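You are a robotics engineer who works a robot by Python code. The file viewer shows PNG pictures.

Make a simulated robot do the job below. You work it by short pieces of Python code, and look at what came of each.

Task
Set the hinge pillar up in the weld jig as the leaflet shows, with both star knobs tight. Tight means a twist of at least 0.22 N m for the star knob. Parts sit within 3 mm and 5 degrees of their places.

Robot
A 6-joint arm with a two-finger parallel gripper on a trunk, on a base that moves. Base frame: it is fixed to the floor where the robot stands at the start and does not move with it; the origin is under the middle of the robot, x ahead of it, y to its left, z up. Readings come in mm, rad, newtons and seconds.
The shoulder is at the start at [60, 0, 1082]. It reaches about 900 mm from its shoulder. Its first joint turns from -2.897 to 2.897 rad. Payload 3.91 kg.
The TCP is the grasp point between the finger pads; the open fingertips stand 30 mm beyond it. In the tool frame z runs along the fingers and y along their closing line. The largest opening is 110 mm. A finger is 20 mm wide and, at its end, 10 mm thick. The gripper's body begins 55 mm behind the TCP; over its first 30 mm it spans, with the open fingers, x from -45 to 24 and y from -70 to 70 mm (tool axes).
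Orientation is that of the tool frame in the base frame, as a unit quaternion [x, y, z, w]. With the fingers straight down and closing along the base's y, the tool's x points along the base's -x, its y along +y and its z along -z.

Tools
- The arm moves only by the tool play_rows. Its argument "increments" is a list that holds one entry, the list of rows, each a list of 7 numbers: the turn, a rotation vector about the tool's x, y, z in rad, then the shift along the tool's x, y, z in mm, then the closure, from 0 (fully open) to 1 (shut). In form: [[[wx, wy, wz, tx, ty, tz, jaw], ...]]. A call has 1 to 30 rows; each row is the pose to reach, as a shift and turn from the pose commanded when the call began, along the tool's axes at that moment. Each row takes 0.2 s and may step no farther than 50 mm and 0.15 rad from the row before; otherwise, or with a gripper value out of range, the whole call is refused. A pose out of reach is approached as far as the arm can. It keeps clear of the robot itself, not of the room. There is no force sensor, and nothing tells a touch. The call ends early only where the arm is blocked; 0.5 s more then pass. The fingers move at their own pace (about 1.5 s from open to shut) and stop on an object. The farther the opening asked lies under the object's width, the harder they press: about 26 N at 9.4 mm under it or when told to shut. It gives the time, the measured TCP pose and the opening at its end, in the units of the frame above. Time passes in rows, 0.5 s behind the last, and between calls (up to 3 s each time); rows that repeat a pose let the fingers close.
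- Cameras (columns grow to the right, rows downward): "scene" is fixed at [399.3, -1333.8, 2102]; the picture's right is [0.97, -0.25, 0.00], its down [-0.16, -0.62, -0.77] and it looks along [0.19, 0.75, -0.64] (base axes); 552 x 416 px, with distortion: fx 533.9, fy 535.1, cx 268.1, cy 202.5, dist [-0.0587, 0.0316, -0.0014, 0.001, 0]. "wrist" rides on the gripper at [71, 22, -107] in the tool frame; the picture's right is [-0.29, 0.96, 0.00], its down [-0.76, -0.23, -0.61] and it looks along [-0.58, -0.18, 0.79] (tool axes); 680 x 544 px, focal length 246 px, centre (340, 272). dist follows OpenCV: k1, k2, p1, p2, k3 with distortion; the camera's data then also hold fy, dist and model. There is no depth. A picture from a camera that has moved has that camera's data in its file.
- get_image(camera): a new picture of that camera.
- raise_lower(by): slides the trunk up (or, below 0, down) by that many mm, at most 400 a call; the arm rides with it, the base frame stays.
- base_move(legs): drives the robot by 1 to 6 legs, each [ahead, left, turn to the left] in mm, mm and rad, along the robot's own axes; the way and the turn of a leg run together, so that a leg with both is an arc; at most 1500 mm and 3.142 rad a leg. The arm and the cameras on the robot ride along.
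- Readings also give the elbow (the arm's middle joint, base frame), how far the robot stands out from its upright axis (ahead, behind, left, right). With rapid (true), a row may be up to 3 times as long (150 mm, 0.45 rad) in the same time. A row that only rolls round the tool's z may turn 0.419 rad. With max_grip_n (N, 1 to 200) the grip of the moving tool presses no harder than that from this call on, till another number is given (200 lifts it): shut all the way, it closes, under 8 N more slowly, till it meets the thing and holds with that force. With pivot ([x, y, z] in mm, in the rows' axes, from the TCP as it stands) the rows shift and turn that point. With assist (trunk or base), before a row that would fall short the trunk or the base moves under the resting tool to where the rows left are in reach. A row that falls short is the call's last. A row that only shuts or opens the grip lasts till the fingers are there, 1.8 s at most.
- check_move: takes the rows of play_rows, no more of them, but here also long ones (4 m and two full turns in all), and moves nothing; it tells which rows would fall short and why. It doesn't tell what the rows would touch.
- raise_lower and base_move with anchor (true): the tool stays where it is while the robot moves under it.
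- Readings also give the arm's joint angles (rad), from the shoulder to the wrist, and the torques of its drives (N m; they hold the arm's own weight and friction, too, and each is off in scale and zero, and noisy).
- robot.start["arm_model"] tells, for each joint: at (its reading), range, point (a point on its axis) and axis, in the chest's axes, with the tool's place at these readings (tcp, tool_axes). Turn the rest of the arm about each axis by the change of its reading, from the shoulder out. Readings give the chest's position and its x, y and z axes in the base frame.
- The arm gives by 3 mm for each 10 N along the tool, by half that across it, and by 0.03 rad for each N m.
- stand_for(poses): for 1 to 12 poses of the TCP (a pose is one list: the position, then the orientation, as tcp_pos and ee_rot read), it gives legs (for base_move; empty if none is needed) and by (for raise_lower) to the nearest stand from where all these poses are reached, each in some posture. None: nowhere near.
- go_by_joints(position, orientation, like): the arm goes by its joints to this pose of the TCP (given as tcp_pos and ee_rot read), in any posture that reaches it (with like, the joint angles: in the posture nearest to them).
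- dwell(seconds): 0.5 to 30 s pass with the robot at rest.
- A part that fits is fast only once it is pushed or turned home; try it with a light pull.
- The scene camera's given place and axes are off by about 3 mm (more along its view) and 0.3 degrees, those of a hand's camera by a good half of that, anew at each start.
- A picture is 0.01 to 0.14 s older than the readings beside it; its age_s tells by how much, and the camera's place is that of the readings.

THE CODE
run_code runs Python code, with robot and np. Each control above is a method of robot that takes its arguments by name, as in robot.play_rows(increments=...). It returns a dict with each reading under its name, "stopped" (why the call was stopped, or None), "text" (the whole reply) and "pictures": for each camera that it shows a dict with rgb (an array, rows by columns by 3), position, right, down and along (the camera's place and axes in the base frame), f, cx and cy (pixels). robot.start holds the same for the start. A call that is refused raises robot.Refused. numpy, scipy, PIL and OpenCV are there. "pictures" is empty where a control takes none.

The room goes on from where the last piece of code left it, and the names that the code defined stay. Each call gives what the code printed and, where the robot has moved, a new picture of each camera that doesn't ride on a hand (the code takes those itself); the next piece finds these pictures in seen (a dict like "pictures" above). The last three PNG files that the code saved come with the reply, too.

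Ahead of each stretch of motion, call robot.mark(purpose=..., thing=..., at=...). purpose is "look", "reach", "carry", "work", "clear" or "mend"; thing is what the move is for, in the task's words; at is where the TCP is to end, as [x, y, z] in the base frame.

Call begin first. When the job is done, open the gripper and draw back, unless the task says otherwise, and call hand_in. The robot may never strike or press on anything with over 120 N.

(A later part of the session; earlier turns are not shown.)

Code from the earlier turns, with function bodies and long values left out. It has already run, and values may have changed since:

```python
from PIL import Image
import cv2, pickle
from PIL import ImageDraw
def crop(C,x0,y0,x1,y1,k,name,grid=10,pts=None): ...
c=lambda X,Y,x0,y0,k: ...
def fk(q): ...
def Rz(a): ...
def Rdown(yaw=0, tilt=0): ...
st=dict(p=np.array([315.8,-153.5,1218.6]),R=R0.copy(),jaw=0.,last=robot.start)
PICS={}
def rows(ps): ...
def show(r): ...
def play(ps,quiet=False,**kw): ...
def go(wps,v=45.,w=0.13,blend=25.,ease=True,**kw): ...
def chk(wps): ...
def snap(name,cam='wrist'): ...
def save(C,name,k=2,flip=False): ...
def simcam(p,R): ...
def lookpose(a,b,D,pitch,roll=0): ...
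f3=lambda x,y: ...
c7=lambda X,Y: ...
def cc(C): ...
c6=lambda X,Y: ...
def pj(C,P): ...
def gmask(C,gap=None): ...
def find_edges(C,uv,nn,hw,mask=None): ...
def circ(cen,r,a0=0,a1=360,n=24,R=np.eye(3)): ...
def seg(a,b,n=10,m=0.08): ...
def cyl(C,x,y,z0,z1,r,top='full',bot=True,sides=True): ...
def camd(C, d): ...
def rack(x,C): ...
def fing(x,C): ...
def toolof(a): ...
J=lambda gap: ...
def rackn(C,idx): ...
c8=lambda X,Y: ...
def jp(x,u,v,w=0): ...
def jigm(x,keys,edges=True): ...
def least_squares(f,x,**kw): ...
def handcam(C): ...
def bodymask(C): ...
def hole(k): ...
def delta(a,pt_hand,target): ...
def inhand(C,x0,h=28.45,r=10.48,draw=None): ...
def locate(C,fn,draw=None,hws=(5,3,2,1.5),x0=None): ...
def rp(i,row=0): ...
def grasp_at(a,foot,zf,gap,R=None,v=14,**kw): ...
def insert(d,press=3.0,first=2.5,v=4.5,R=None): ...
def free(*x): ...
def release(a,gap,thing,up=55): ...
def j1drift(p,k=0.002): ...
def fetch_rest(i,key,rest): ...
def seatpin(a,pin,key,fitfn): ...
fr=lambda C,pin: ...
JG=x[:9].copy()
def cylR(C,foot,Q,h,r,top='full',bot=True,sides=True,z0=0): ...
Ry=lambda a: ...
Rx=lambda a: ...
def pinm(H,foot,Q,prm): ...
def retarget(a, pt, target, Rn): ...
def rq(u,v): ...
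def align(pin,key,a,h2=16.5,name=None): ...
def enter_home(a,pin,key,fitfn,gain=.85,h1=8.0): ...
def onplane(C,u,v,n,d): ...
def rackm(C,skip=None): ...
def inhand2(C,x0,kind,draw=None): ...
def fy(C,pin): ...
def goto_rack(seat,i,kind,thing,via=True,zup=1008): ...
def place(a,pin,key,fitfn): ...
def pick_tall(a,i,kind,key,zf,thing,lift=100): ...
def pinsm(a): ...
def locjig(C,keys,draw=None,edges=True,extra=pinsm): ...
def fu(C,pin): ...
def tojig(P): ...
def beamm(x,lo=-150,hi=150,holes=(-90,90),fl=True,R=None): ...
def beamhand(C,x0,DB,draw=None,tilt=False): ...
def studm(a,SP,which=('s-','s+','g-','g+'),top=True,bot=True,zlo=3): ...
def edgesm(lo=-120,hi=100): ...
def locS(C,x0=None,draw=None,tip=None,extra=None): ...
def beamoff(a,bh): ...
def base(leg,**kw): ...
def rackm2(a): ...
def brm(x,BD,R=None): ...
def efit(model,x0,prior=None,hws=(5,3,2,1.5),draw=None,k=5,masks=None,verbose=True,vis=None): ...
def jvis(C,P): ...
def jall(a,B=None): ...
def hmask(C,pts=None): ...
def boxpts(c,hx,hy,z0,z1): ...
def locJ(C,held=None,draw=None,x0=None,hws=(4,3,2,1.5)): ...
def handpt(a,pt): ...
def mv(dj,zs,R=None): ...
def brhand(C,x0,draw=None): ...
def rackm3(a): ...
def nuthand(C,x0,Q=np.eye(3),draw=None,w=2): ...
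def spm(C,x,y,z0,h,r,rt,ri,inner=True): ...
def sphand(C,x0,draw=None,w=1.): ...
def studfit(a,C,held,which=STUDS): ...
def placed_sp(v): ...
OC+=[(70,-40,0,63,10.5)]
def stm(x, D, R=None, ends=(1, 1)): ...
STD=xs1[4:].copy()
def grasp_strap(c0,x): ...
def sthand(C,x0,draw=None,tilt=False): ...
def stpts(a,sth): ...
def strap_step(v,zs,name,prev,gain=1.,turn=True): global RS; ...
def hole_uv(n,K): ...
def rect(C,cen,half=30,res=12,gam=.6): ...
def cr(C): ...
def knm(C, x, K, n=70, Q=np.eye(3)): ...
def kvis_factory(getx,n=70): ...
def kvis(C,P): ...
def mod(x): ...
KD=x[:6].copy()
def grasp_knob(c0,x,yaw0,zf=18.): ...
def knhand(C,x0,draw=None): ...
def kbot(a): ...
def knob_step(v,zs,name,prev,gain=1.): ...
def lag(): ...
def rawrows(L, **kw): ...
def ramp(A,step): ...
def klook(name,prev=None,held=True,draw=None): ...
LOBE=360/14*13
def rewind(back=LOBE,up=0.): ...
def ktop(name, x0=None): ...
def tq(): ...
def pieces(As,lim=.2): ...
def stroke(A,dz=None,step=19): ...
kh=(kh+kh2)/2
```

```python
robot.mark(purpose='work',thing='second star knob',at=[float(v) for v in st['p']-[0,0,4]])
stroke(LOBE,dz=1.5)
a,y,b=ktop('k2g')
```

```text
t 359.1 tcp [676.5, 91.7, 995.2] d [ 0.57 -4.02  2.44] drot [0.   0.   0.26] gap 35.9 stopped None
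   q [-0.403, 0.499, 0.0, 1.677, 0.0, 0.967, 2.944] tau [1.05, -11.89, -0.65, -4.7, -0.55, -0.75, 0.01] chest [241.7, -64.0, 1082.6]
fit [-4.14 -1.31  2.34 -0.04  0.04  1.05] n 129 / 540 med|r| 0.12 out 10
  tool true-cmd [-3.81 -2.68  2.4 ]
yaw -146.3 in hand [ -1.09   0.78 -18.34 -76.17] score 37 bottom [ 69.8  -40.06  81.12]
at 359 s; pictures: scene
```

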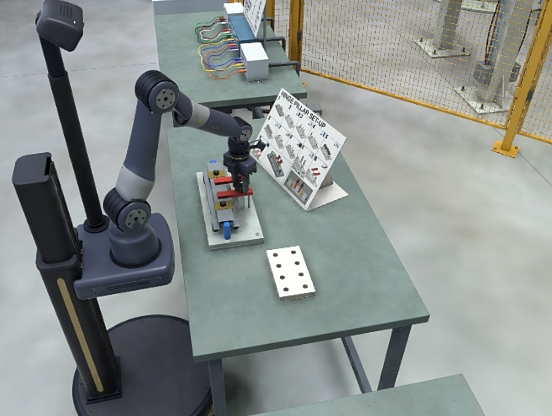

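```python
rewind(LOBE+.5,up=1.8)
stroke(LOBE,dz=1.25)
a,y,b=ktop('k2h')
if abs(tq()-.04)<.12 and b[2]>78.5:
    rewind(LOBE)
    stroke(LOBE,dz=1.25)
    a,y,b=ktop('k2i')
```

```text
t 363.9 tcp [677.9, 91.9, 994.9] d [ 1.97 -3.82  0.34] drot [-0.1  -0.24  0.33] gap 36.1 stopped None
   q [-0.405, 0.499, 0.0, 1.677, -0.005, 0.963, -2.897] tau [-0.49, -14.81, -0.68, -4.55, 0.16, 0.18, 0.07] chest [242.7, -63.6, 1081.8]
t 368.1 tcp [676.9, 92.3, 993.6] d [ 0.97 -3.42  0.29] drot [ 0.14 -0.08 -0.03] gap 36.3 stopped None
   q [-0.403, 0.499, 0.0, 1.681, 0.003, 0.96, 2.936] tau [0.93, -13.65, -0.65, -3.66, -0.48, 0.2, 0.07] chest [242.6, -63.4, 1081.8]
fit [-4.25 -0.96  0.36  0.08 -0.17  1.17] n 126 / 540 med|r| 0.11 out 6
  tool true-cmd [-3.48 -2.26  0.12]
yaw -145.8 in hand [ -0.13   0.83 -17.98 -99.72] score 36 bottom [ 69.51 -40.15  79.76]
t 372.9 tcp [676.5, 92.6, 992.7] d [ 0.57 -3.12 -0.61] drot [-0.44 -0.26  0.22] gap 36.5 stopped None
   q [-0.407, 0.503, 0.0, 1.682, -0.009, 0.956, -2.89] tau [0.95, -14.61, -0.62, -5.64, -0.27, -0.14, -0.01] chest [242.3, -63.4, 1081.8]
t 377.1 tcp [676.1, 92.7, 991.9] d [ 0.17 -3.02 -0.16] drot [-0.18  0.19 -0.03] gap 36.5 stopped None
   q [-0.403, 0.506, 0.0, 1.681, 0.0, 0.958, 2.939] tau [1.09, -15.86, -0.58, -7.31, -0.47, -0.64, 0.06] chest [242.4, -63.5, 1081.8]
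fit [-4.82 -1.32 -0.91 -0.06 -0.22  0.82] n 120 / 540 med|r| 0.10 out 0
  tool true-cmd [-4.09 -2.45 -1.16]
yaw -145.8 in hand [ -0.55   0.8  -16.67 -73.37] score 38 bottom [ 69.26 -40.18  78.54]
at 377 s; pictures: scene
```

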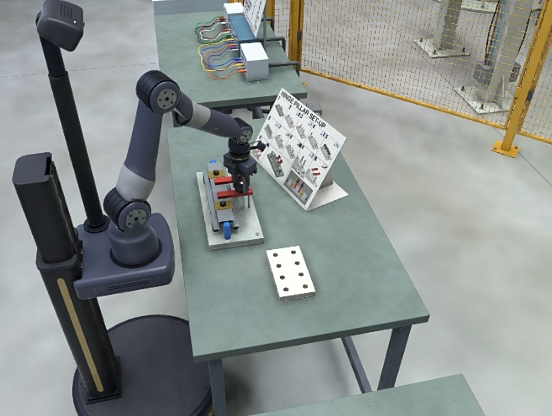

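```python
rewind(LOBE+2.5)
stroke(LOBE,dz=1.4)
a,y,b=ktop('k2j')
```

```text
t 382.1 tcp [676.6, 93.3, 992.3] d [ 0.67 -2.42  0.24] drot [-0.22 -0.14  0.36] gap 36.7 stopped None
   q [-0.405, 0.503, 0.0, 1.681, -0.005, 0.958, -2.943] tau [0.79, -14.55, -0.63, -5.69, -0.2, -0.23, -0.01] chest [242.3, -63.4, 1081.8]
t 386.4 tcp [676.6, 92.5, 991.0] d [ 0.67 -3.22  0.34] drot [ 0.07  0.14 -0.1 ] gap 36.7 stopped None
   q [-0.401, 0.504, 0.0, 1.681, 0.003, 0.956, 2.896] tau [1.71, -13.19, -0.6, -5.44, -0.87, -0.3, 0.06] chest [242.2, -63.3, 1081.8]
fit [-4.82 -2.19  0.92  0.06 -0.3   0.27] n 112 / 540 med|r| 0.10 out 2
  tool true-cmd [-4.14 -2.42  0.53]
yaw -143.3 in hand [  -0.54    0.81  -18.06 -101.87] score 38 bottom [ 69.26 -40.06  77.44]
at 386 s; pictures: scene
```

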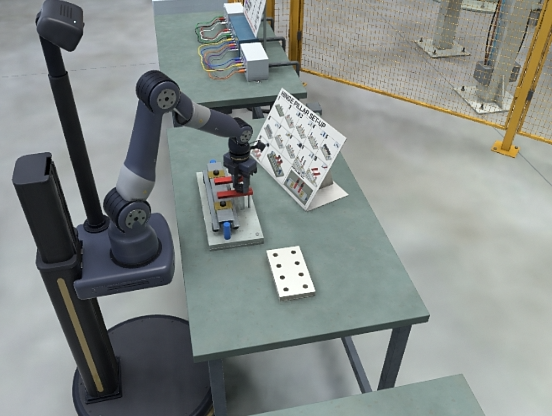

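```python
rewind(LOBE)
done=0;A=110
while done+A<=338:
    stroke(A,step=16);done+=A;t_=tq()-.05
    if t_>=.36:break
    A=75 if t_<.08 else float(np.clip((.44-t_)/.0036,20,75))
    if done+A>338 and 338-done>=20:A=338-done
print(done,tq())
a,y,b=ktop('k2k')
```

```text
t 391.4 tcp [677.3, 92.0, 990.7] d [ 1.37 -3.72  0.04] drot [-0.24  0.09  0.36] gap 36.7 stopped None
   q [-0.405, 0.508, 0.0, 1.681, -0.005, 0.956, -2.941] tau [0.48, -14.67, -0.67, -5.78, -0.23, -0.25, 0.05] chest [242.4, -63.5, 1081.8]
t 393.4 tcp [676.3, 89.8, 990.4] d [ 0.37 -5.92  0.18] drot [-0.37  0.44  0.4 ] gap 36.9 stopped None
   q [-0.401, 0.508, 0.0, 1.682, -0.003, 0.958, -1.025] tau [-0.28, -14.58, -0.62, -6.73, 0.26, -1.44, 0.14] chest [240.9, -63.5, 1081.9]
t 394.9 tcp [676.8, 93.2, 989.4] d [ 0.87 -2.52 -0.52] drot [-0.22 -0.24  0.54] gap 36.9 stopped None
   q [-0.405, 0.508, 0.0, 1.682, -0.007, 0.949, 0.286] tau [0.36, -13.91, -0.68, -5.03, 0.04, -0.39, 0.33] chest [241.2, -63.2, 1081.9]
t 396.2 tcp [676.9, 91.9, 989.6] d [ 0.97 -3.82 -0.14] drot [-0.55 -0.17  0.89] gap 36.0 stopped None
   q [-0.407, 0.506, 0.0, 1.686, -0.01, 0.949, 1.058] tau [0.05, -14.75, -0.65, -5.74, 0.54, -0.51, 0.57] chest [241.3, -63.3, 1081.8]
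229.44444444444443 0.57
fit [-3.13 -5.13 -1.03 -0.5  -0.38  1.3 ] n 123 / 540 med|r| 0.21 out 7
  tool true-cmd [-1.04 -5.09 -0.21]
yaw -38.4 in hand [ -2.33   0.88 -17.3  -99.19] score 28 bottom [ 70.2  -40.6   76.51]
at 396 s; pictures: scene
```

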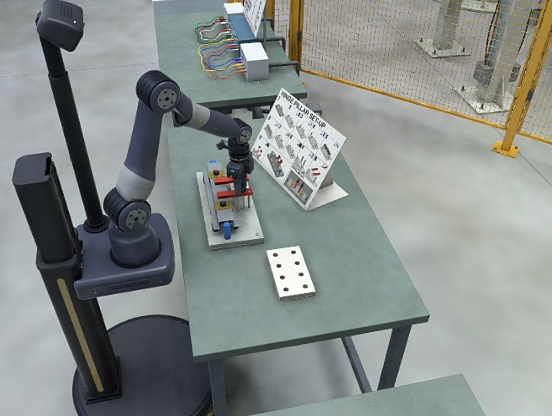

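```python
rawrows([(0,-1.5,1.),(0,-3.2,1.)])
a,y,b=ktop('k2l')
o=Image.new('RGB',(1600,800))
for i,n in enumerate(['k2j','k2k','k2l','k1m','k1n','k1o']):
    im=Image.fromarray(np.clip((PICS[n]['rgb']/255.)**.55*255,0,255).astype(np.uint8)).crop((295,190,385,280)).resize((400,400),Image.BICUBIC)
    ImageDraw.Draw(im).text((5,5),n,fill=(255,255,0));o.paste(im,((i%3)*400,(i//3)*400))
o.crop((0,0,1200,800)).save('a.png')
```

```text
t 396.7 tcp [677.0, 91.9, 989.7] d [ 1.07 -3.82 -3.24] drot [-0.36  0.    0.74] gap 36.0 stopped None
   q [-0.407, 0.504, 0.0, 1.686, -0.009, 0.949, 1.061] tau [-0.82, -18.03, -0.66, -8.53, 0.89, -0.18, 0.44] chest [241.3, -62.8, 1081.5]
fit [-2.69 -5.43 -3.94 -0.29 -0.31  1.  ] n 120 / 540 med|r| 0.18 out 4
  tool true-cmd [-1.04 -5.21 -3.4 ]
yaw -38.4 in hand [ -2.33   0.8  -17.24 -98.81] score 27 bottom [ 70.12 -40.65  76.58]
at 397 s; pictures: scene, a.png
```

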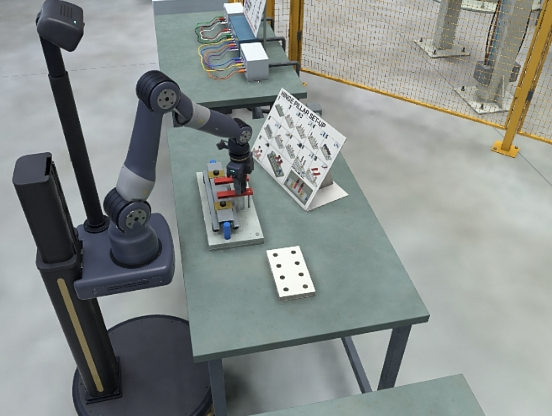

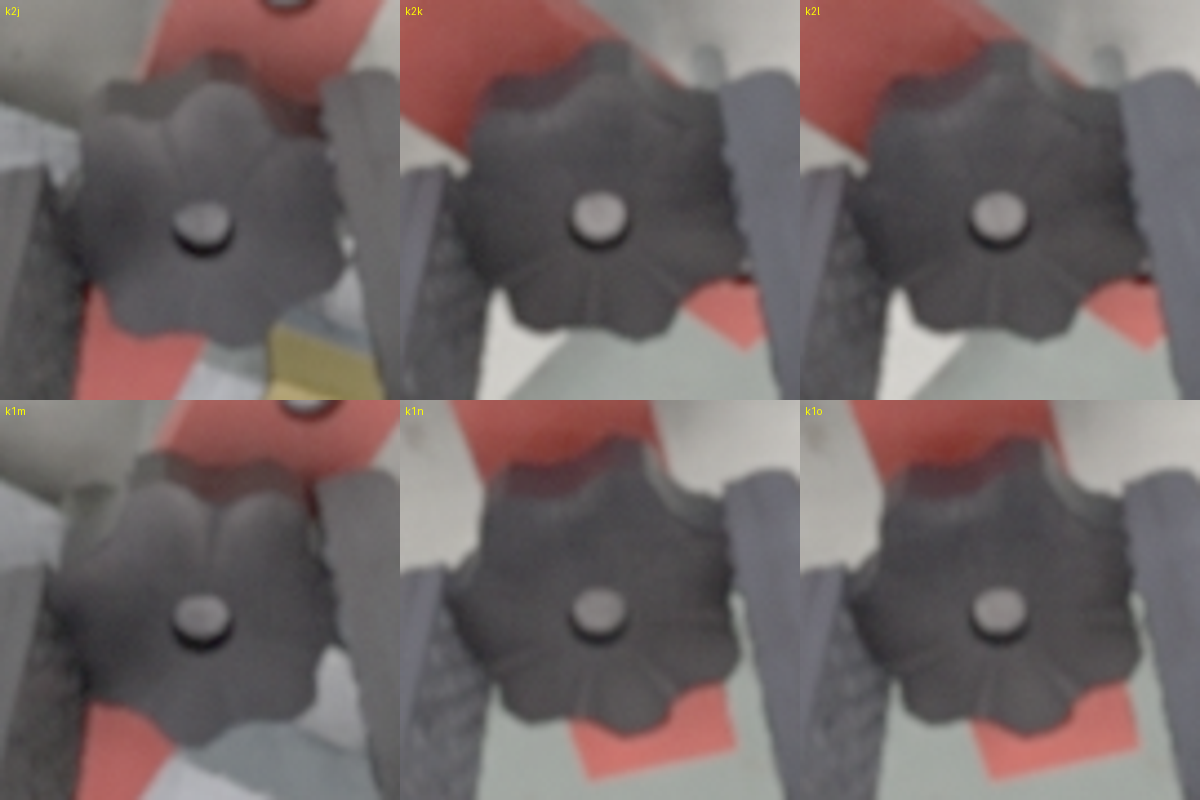

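```python
end=np.array([610.,95.,1085.])
robot.mark(purpose='clear',thing='second star knob',at=[float(v) for v in end])
rawrows([(0,3,1.),(0,3,J(56))])
p0=st['p'].copy()
go([(p0+[0,0,40],st['R'],J(58),22),(end,Rdown(-20),J(80))],w=0.14)
st['yaw']=-20.
C=snap('fin');save(C,'a.png')
S=snap('fins','scene');crop(S,170,130,330,270,7,'b.png',grid=0)
```

```text
t 397.6 tcp [678.6, 93.6, 991.0] d [ 2.67 -2.12  1.06] drot [-0.51 -0.07  0.16] gap 56.1 stopped None
   q [-0.407, 0.508, 0.0, 1.681, -0.009, 0.955, 1.07] tau [0.12, -13.79, -0.64, -4.8, -0.02, -0.03, 0.04] chest [241.1, -62.4, 1081.8]
t 399.4 tcp [611.4, 90.8, 1085.1] d [ 1.4 -4.2  0.1] drot [-0.1  -0.56  0.08] gap 80.3 stopped None
   q [-0.475, 0.204, 0.0, 1.749, -0.005, 1.18, 0.815] tau [0.66, -9.05, -0.72, -6.23, 0.06, 0.04, 0.07] chest [240.8, -62.5, 1081.7]
at 399 s; pictures: scene, a.png, b.png
```

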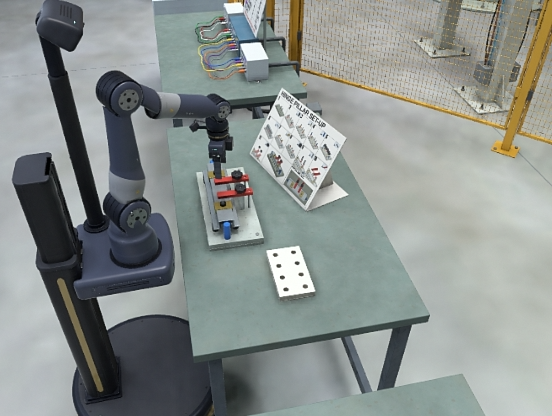

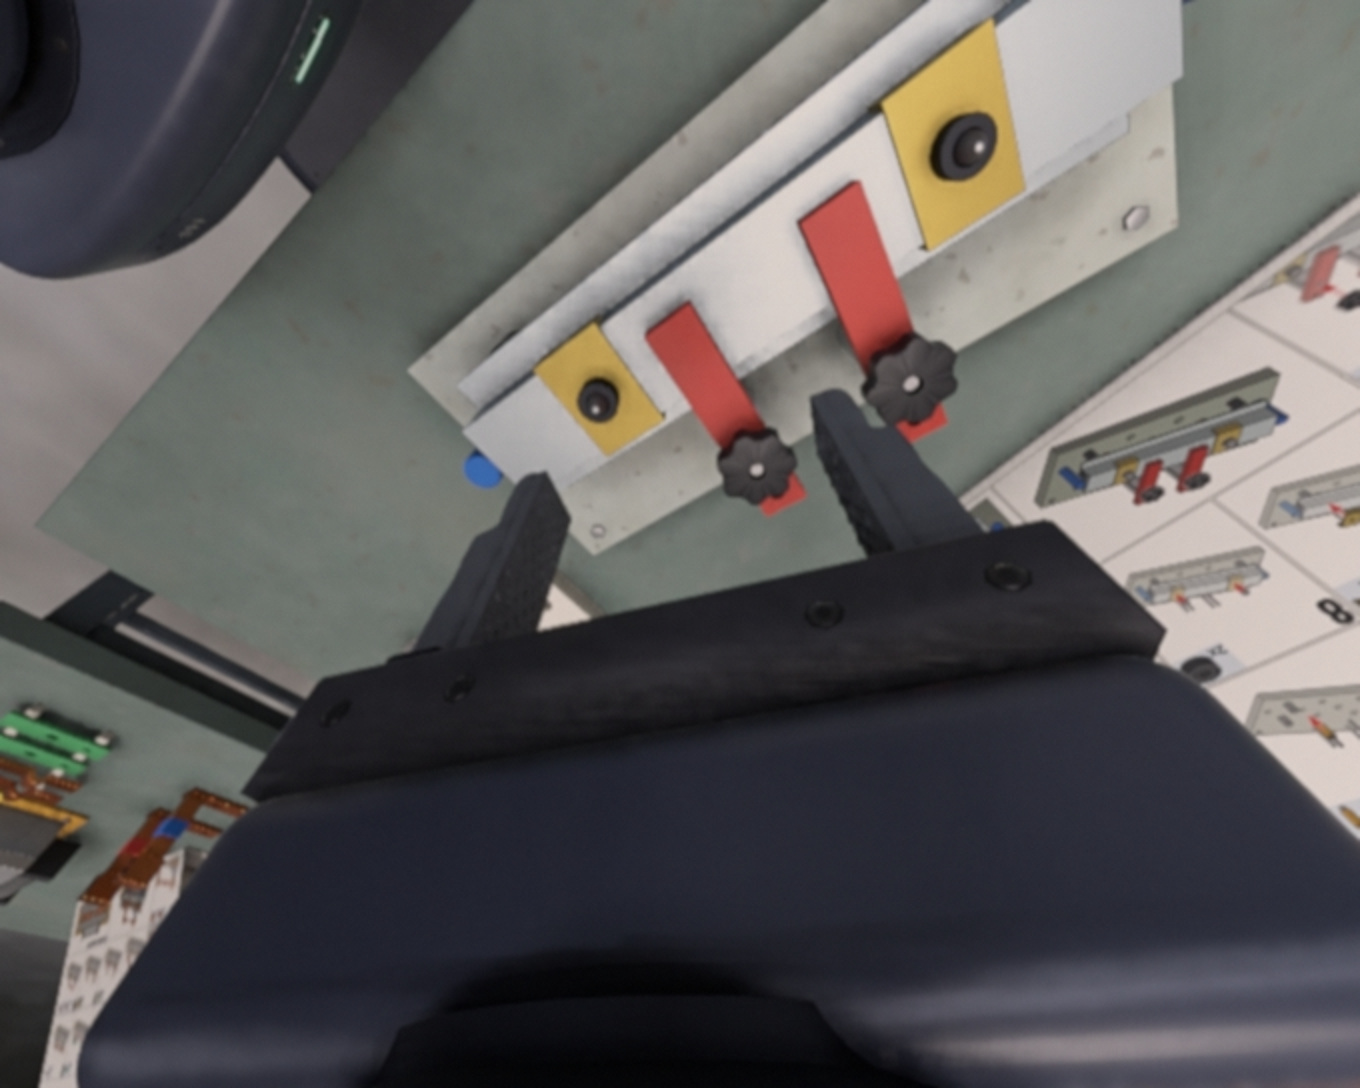

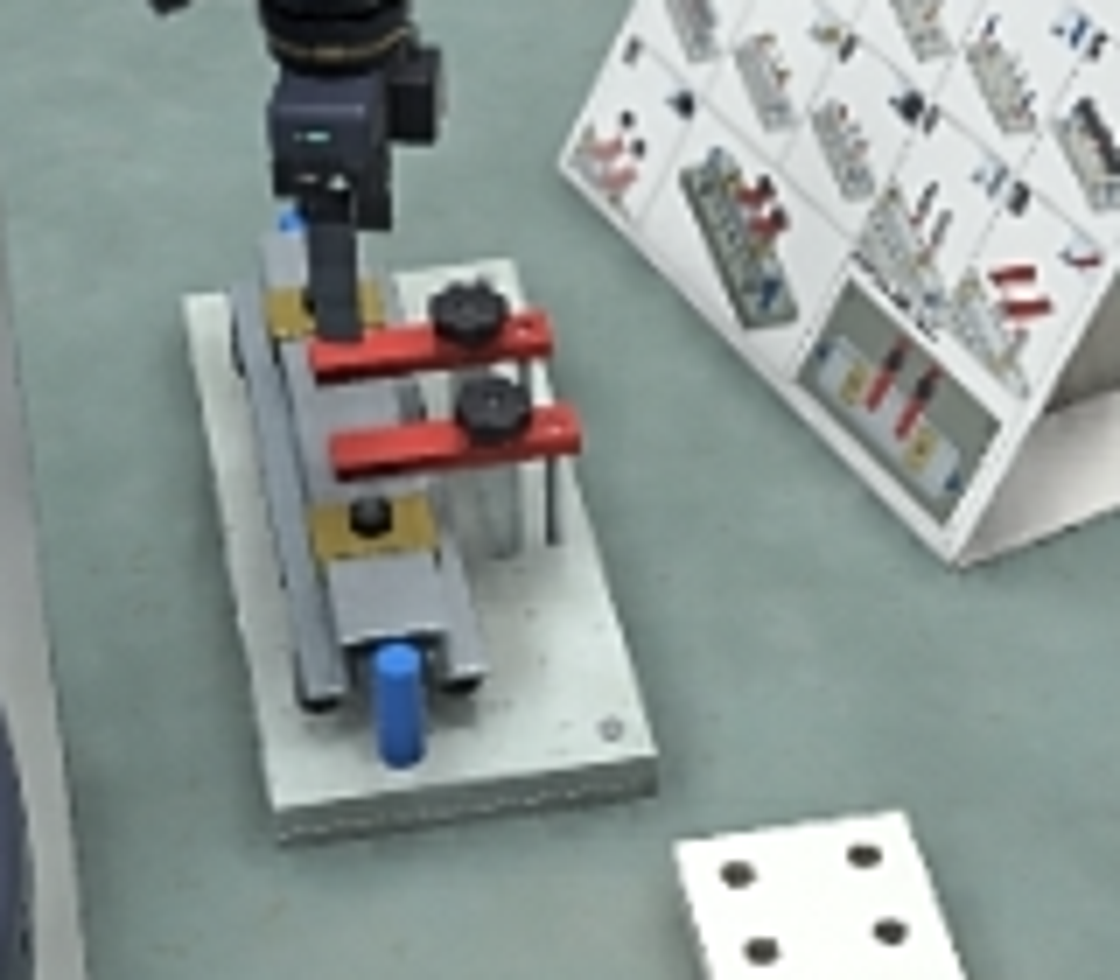

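```python
OC.append((70,-40,80,95.5,21))
C=PICS['fin'];a=locJ(C,None,x0=[0,-3.5,0,0,-.4,0],hws=(6,4,3,2,1.5),draw='f.png')
m=gmask(C).copy()
for v in(40,-40):
    P=np.array([jp(JG,70+22*np.cos(t),v+22*np.sin(t),w) for t in np.linspace(0,6.28,20) for w in(82,96)])
    cv2.fillConvexPoly(m,cv2.convexHull(pj(a,P).round().astype(np.int32)),1)
for v in(40,-40):
    x=efit(lambda x:[(a,stm(x,STD))],np.r_[jp(JG,70,v,75.4),JG[3]],prior=lambda x:(x[2]-JG[2]-75.4)*.5,masks=[m],hws=(3,2,1.5),verbose=False);print('strap',tojig(x[:3]),x[3]-JG[3])
    best=[]
    for ph in(0,13,26,39):
        y=efit(lambda y:[(a,knm(a,y,KD))],np.r_[jp(JG,70,v,95),ph],prior=lambda y:(y[2]-JG[2]-95)*.1,vis=kvis,masks=[gmask(C)],hws=(3,2,1.5),verbose=False);best.append(np.r_[tojig(y[:3]),y[3]%(360/7)])
    print('knob',np.array(best))
```

```text
fit [-2.48 -6.86 -0.8   0.11 -0.84  0.53] n 190 / 540 med|r| 0.16 out 2
  tool true-cmd [-0.51 -6.09 -0.01]
strap [68.25 37.39 79.  ] 0.46403376088502446
knob [[69.43 39.   95.13 48.69]
 [69.39 39.2  94.93 49.76]
 [72.34 40.93 89.74 19.46]
 [69.39 39.   95.17 48.68]]
strap [ 68.44 -40.16  78.45] 0.10758297567909869
knob [[ 63.29 -37.64 104.77   3.82]
 [ 70.05 -41.08  94.07  18.23]
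 [ 70.07 -41.09  94.03  18.24]
 [ 73.12 -40.5   88.07  29.79]]
at 399 s; pictures: f.png
```

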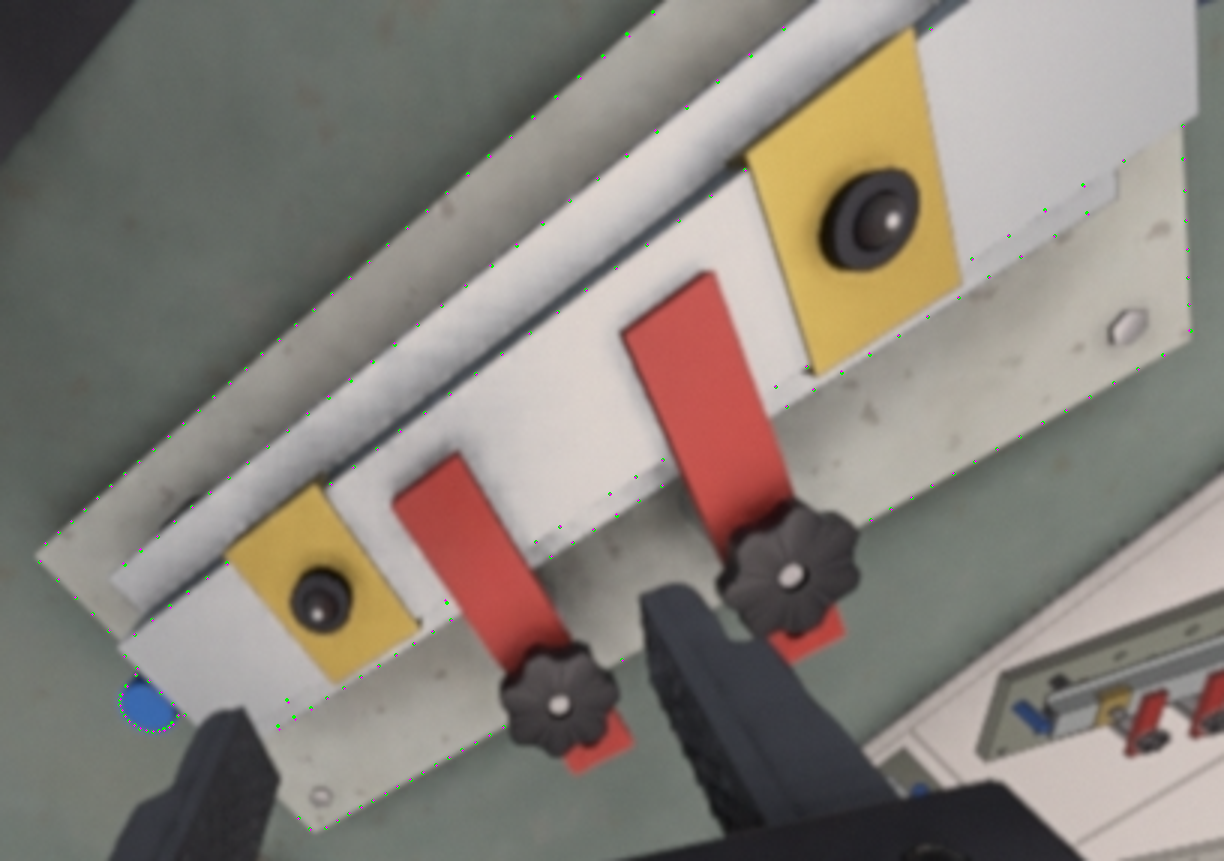

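```python
ims=[]
for n in('fin','k2l'):
    C=PICS[n];a=C['true']
    pts=[]
    for v in(40,-40):
        for u in(70-82.46,70+39.89):
            for s in(-1,1):pts.append(jp(JG,u,v-.3+s*13.15,75.4))
    uv=pj(a,np.array(pts));lo=np.clip(uv.min(0)-12,0,[670,534]).astype(int);hi=np.clip(uv.max(0)+12,10,[680,544]).astype(int)
    crop(C,lo[0],lo[1],hi[0],hi[1],5,n+'_c.png',pts=uv)
```

```text
at 399 s; pictures: fin_c.png, k2l_c.png
```

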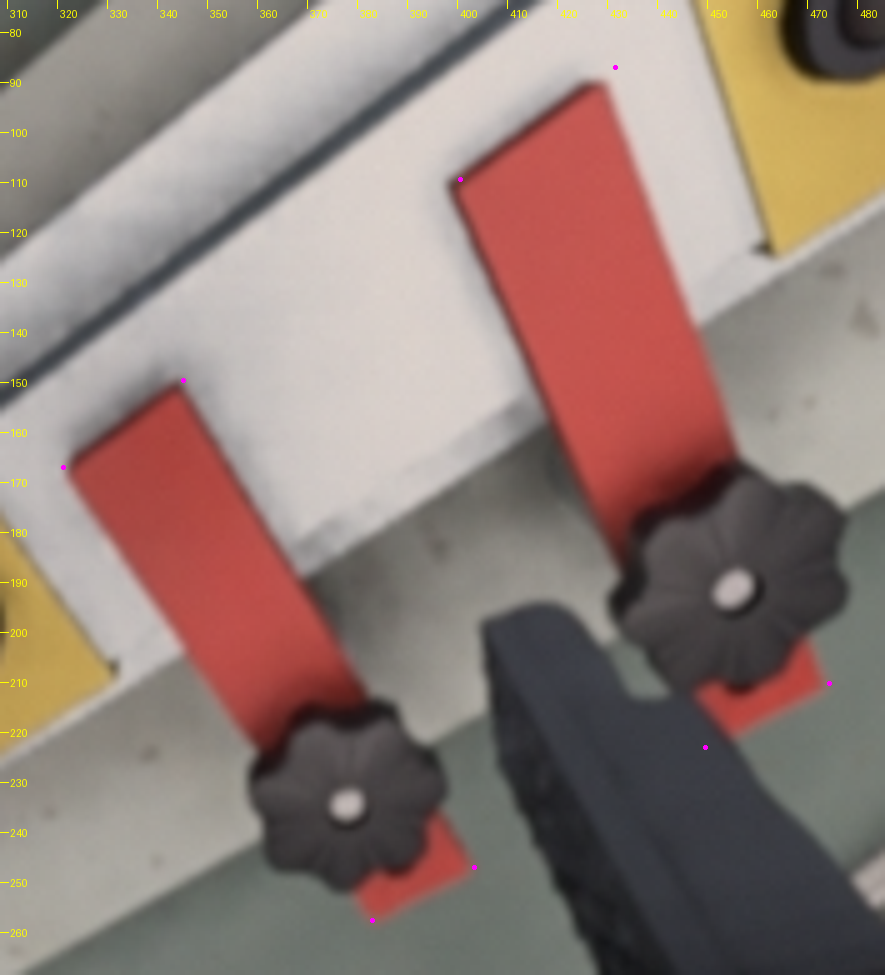

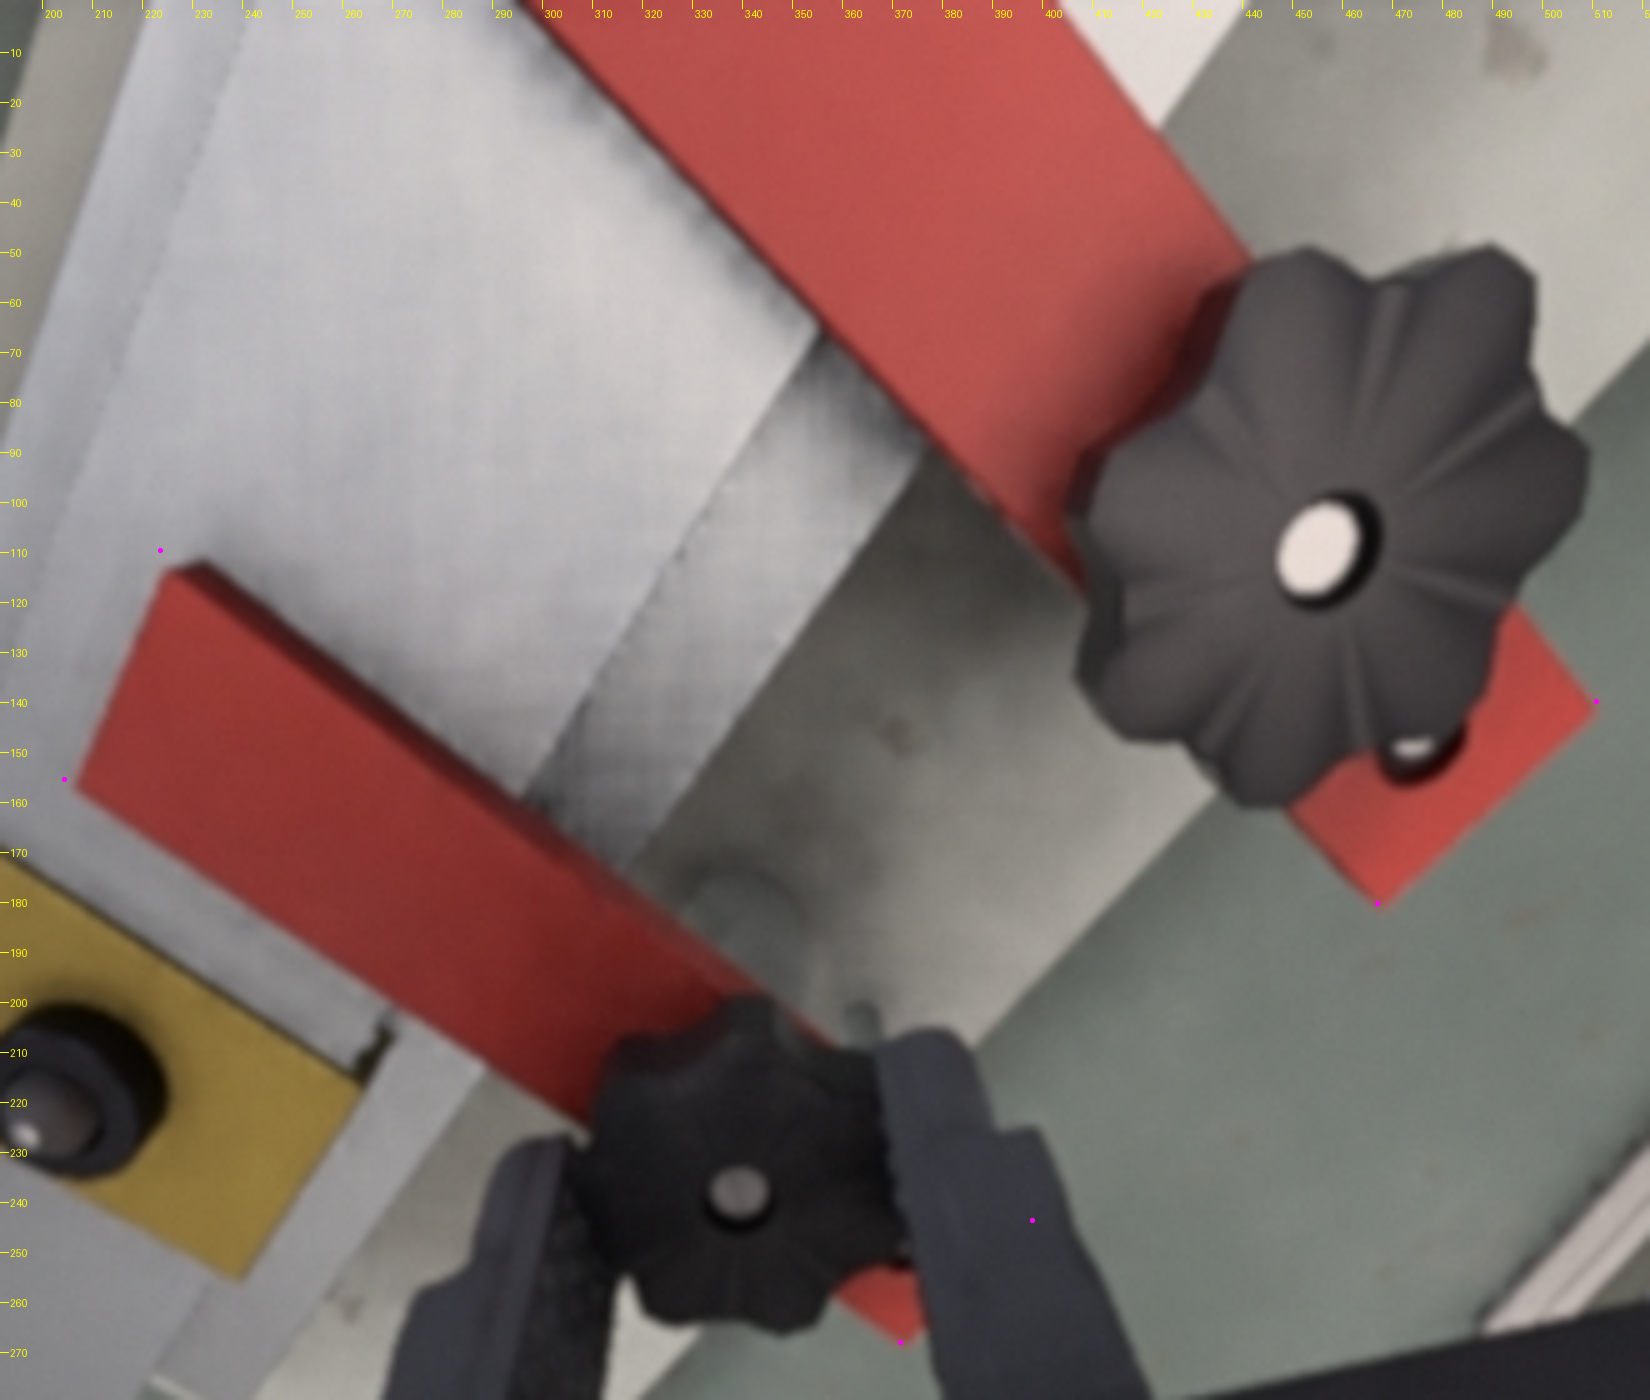

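Request:
hand_in()

```text
Handed in.
```

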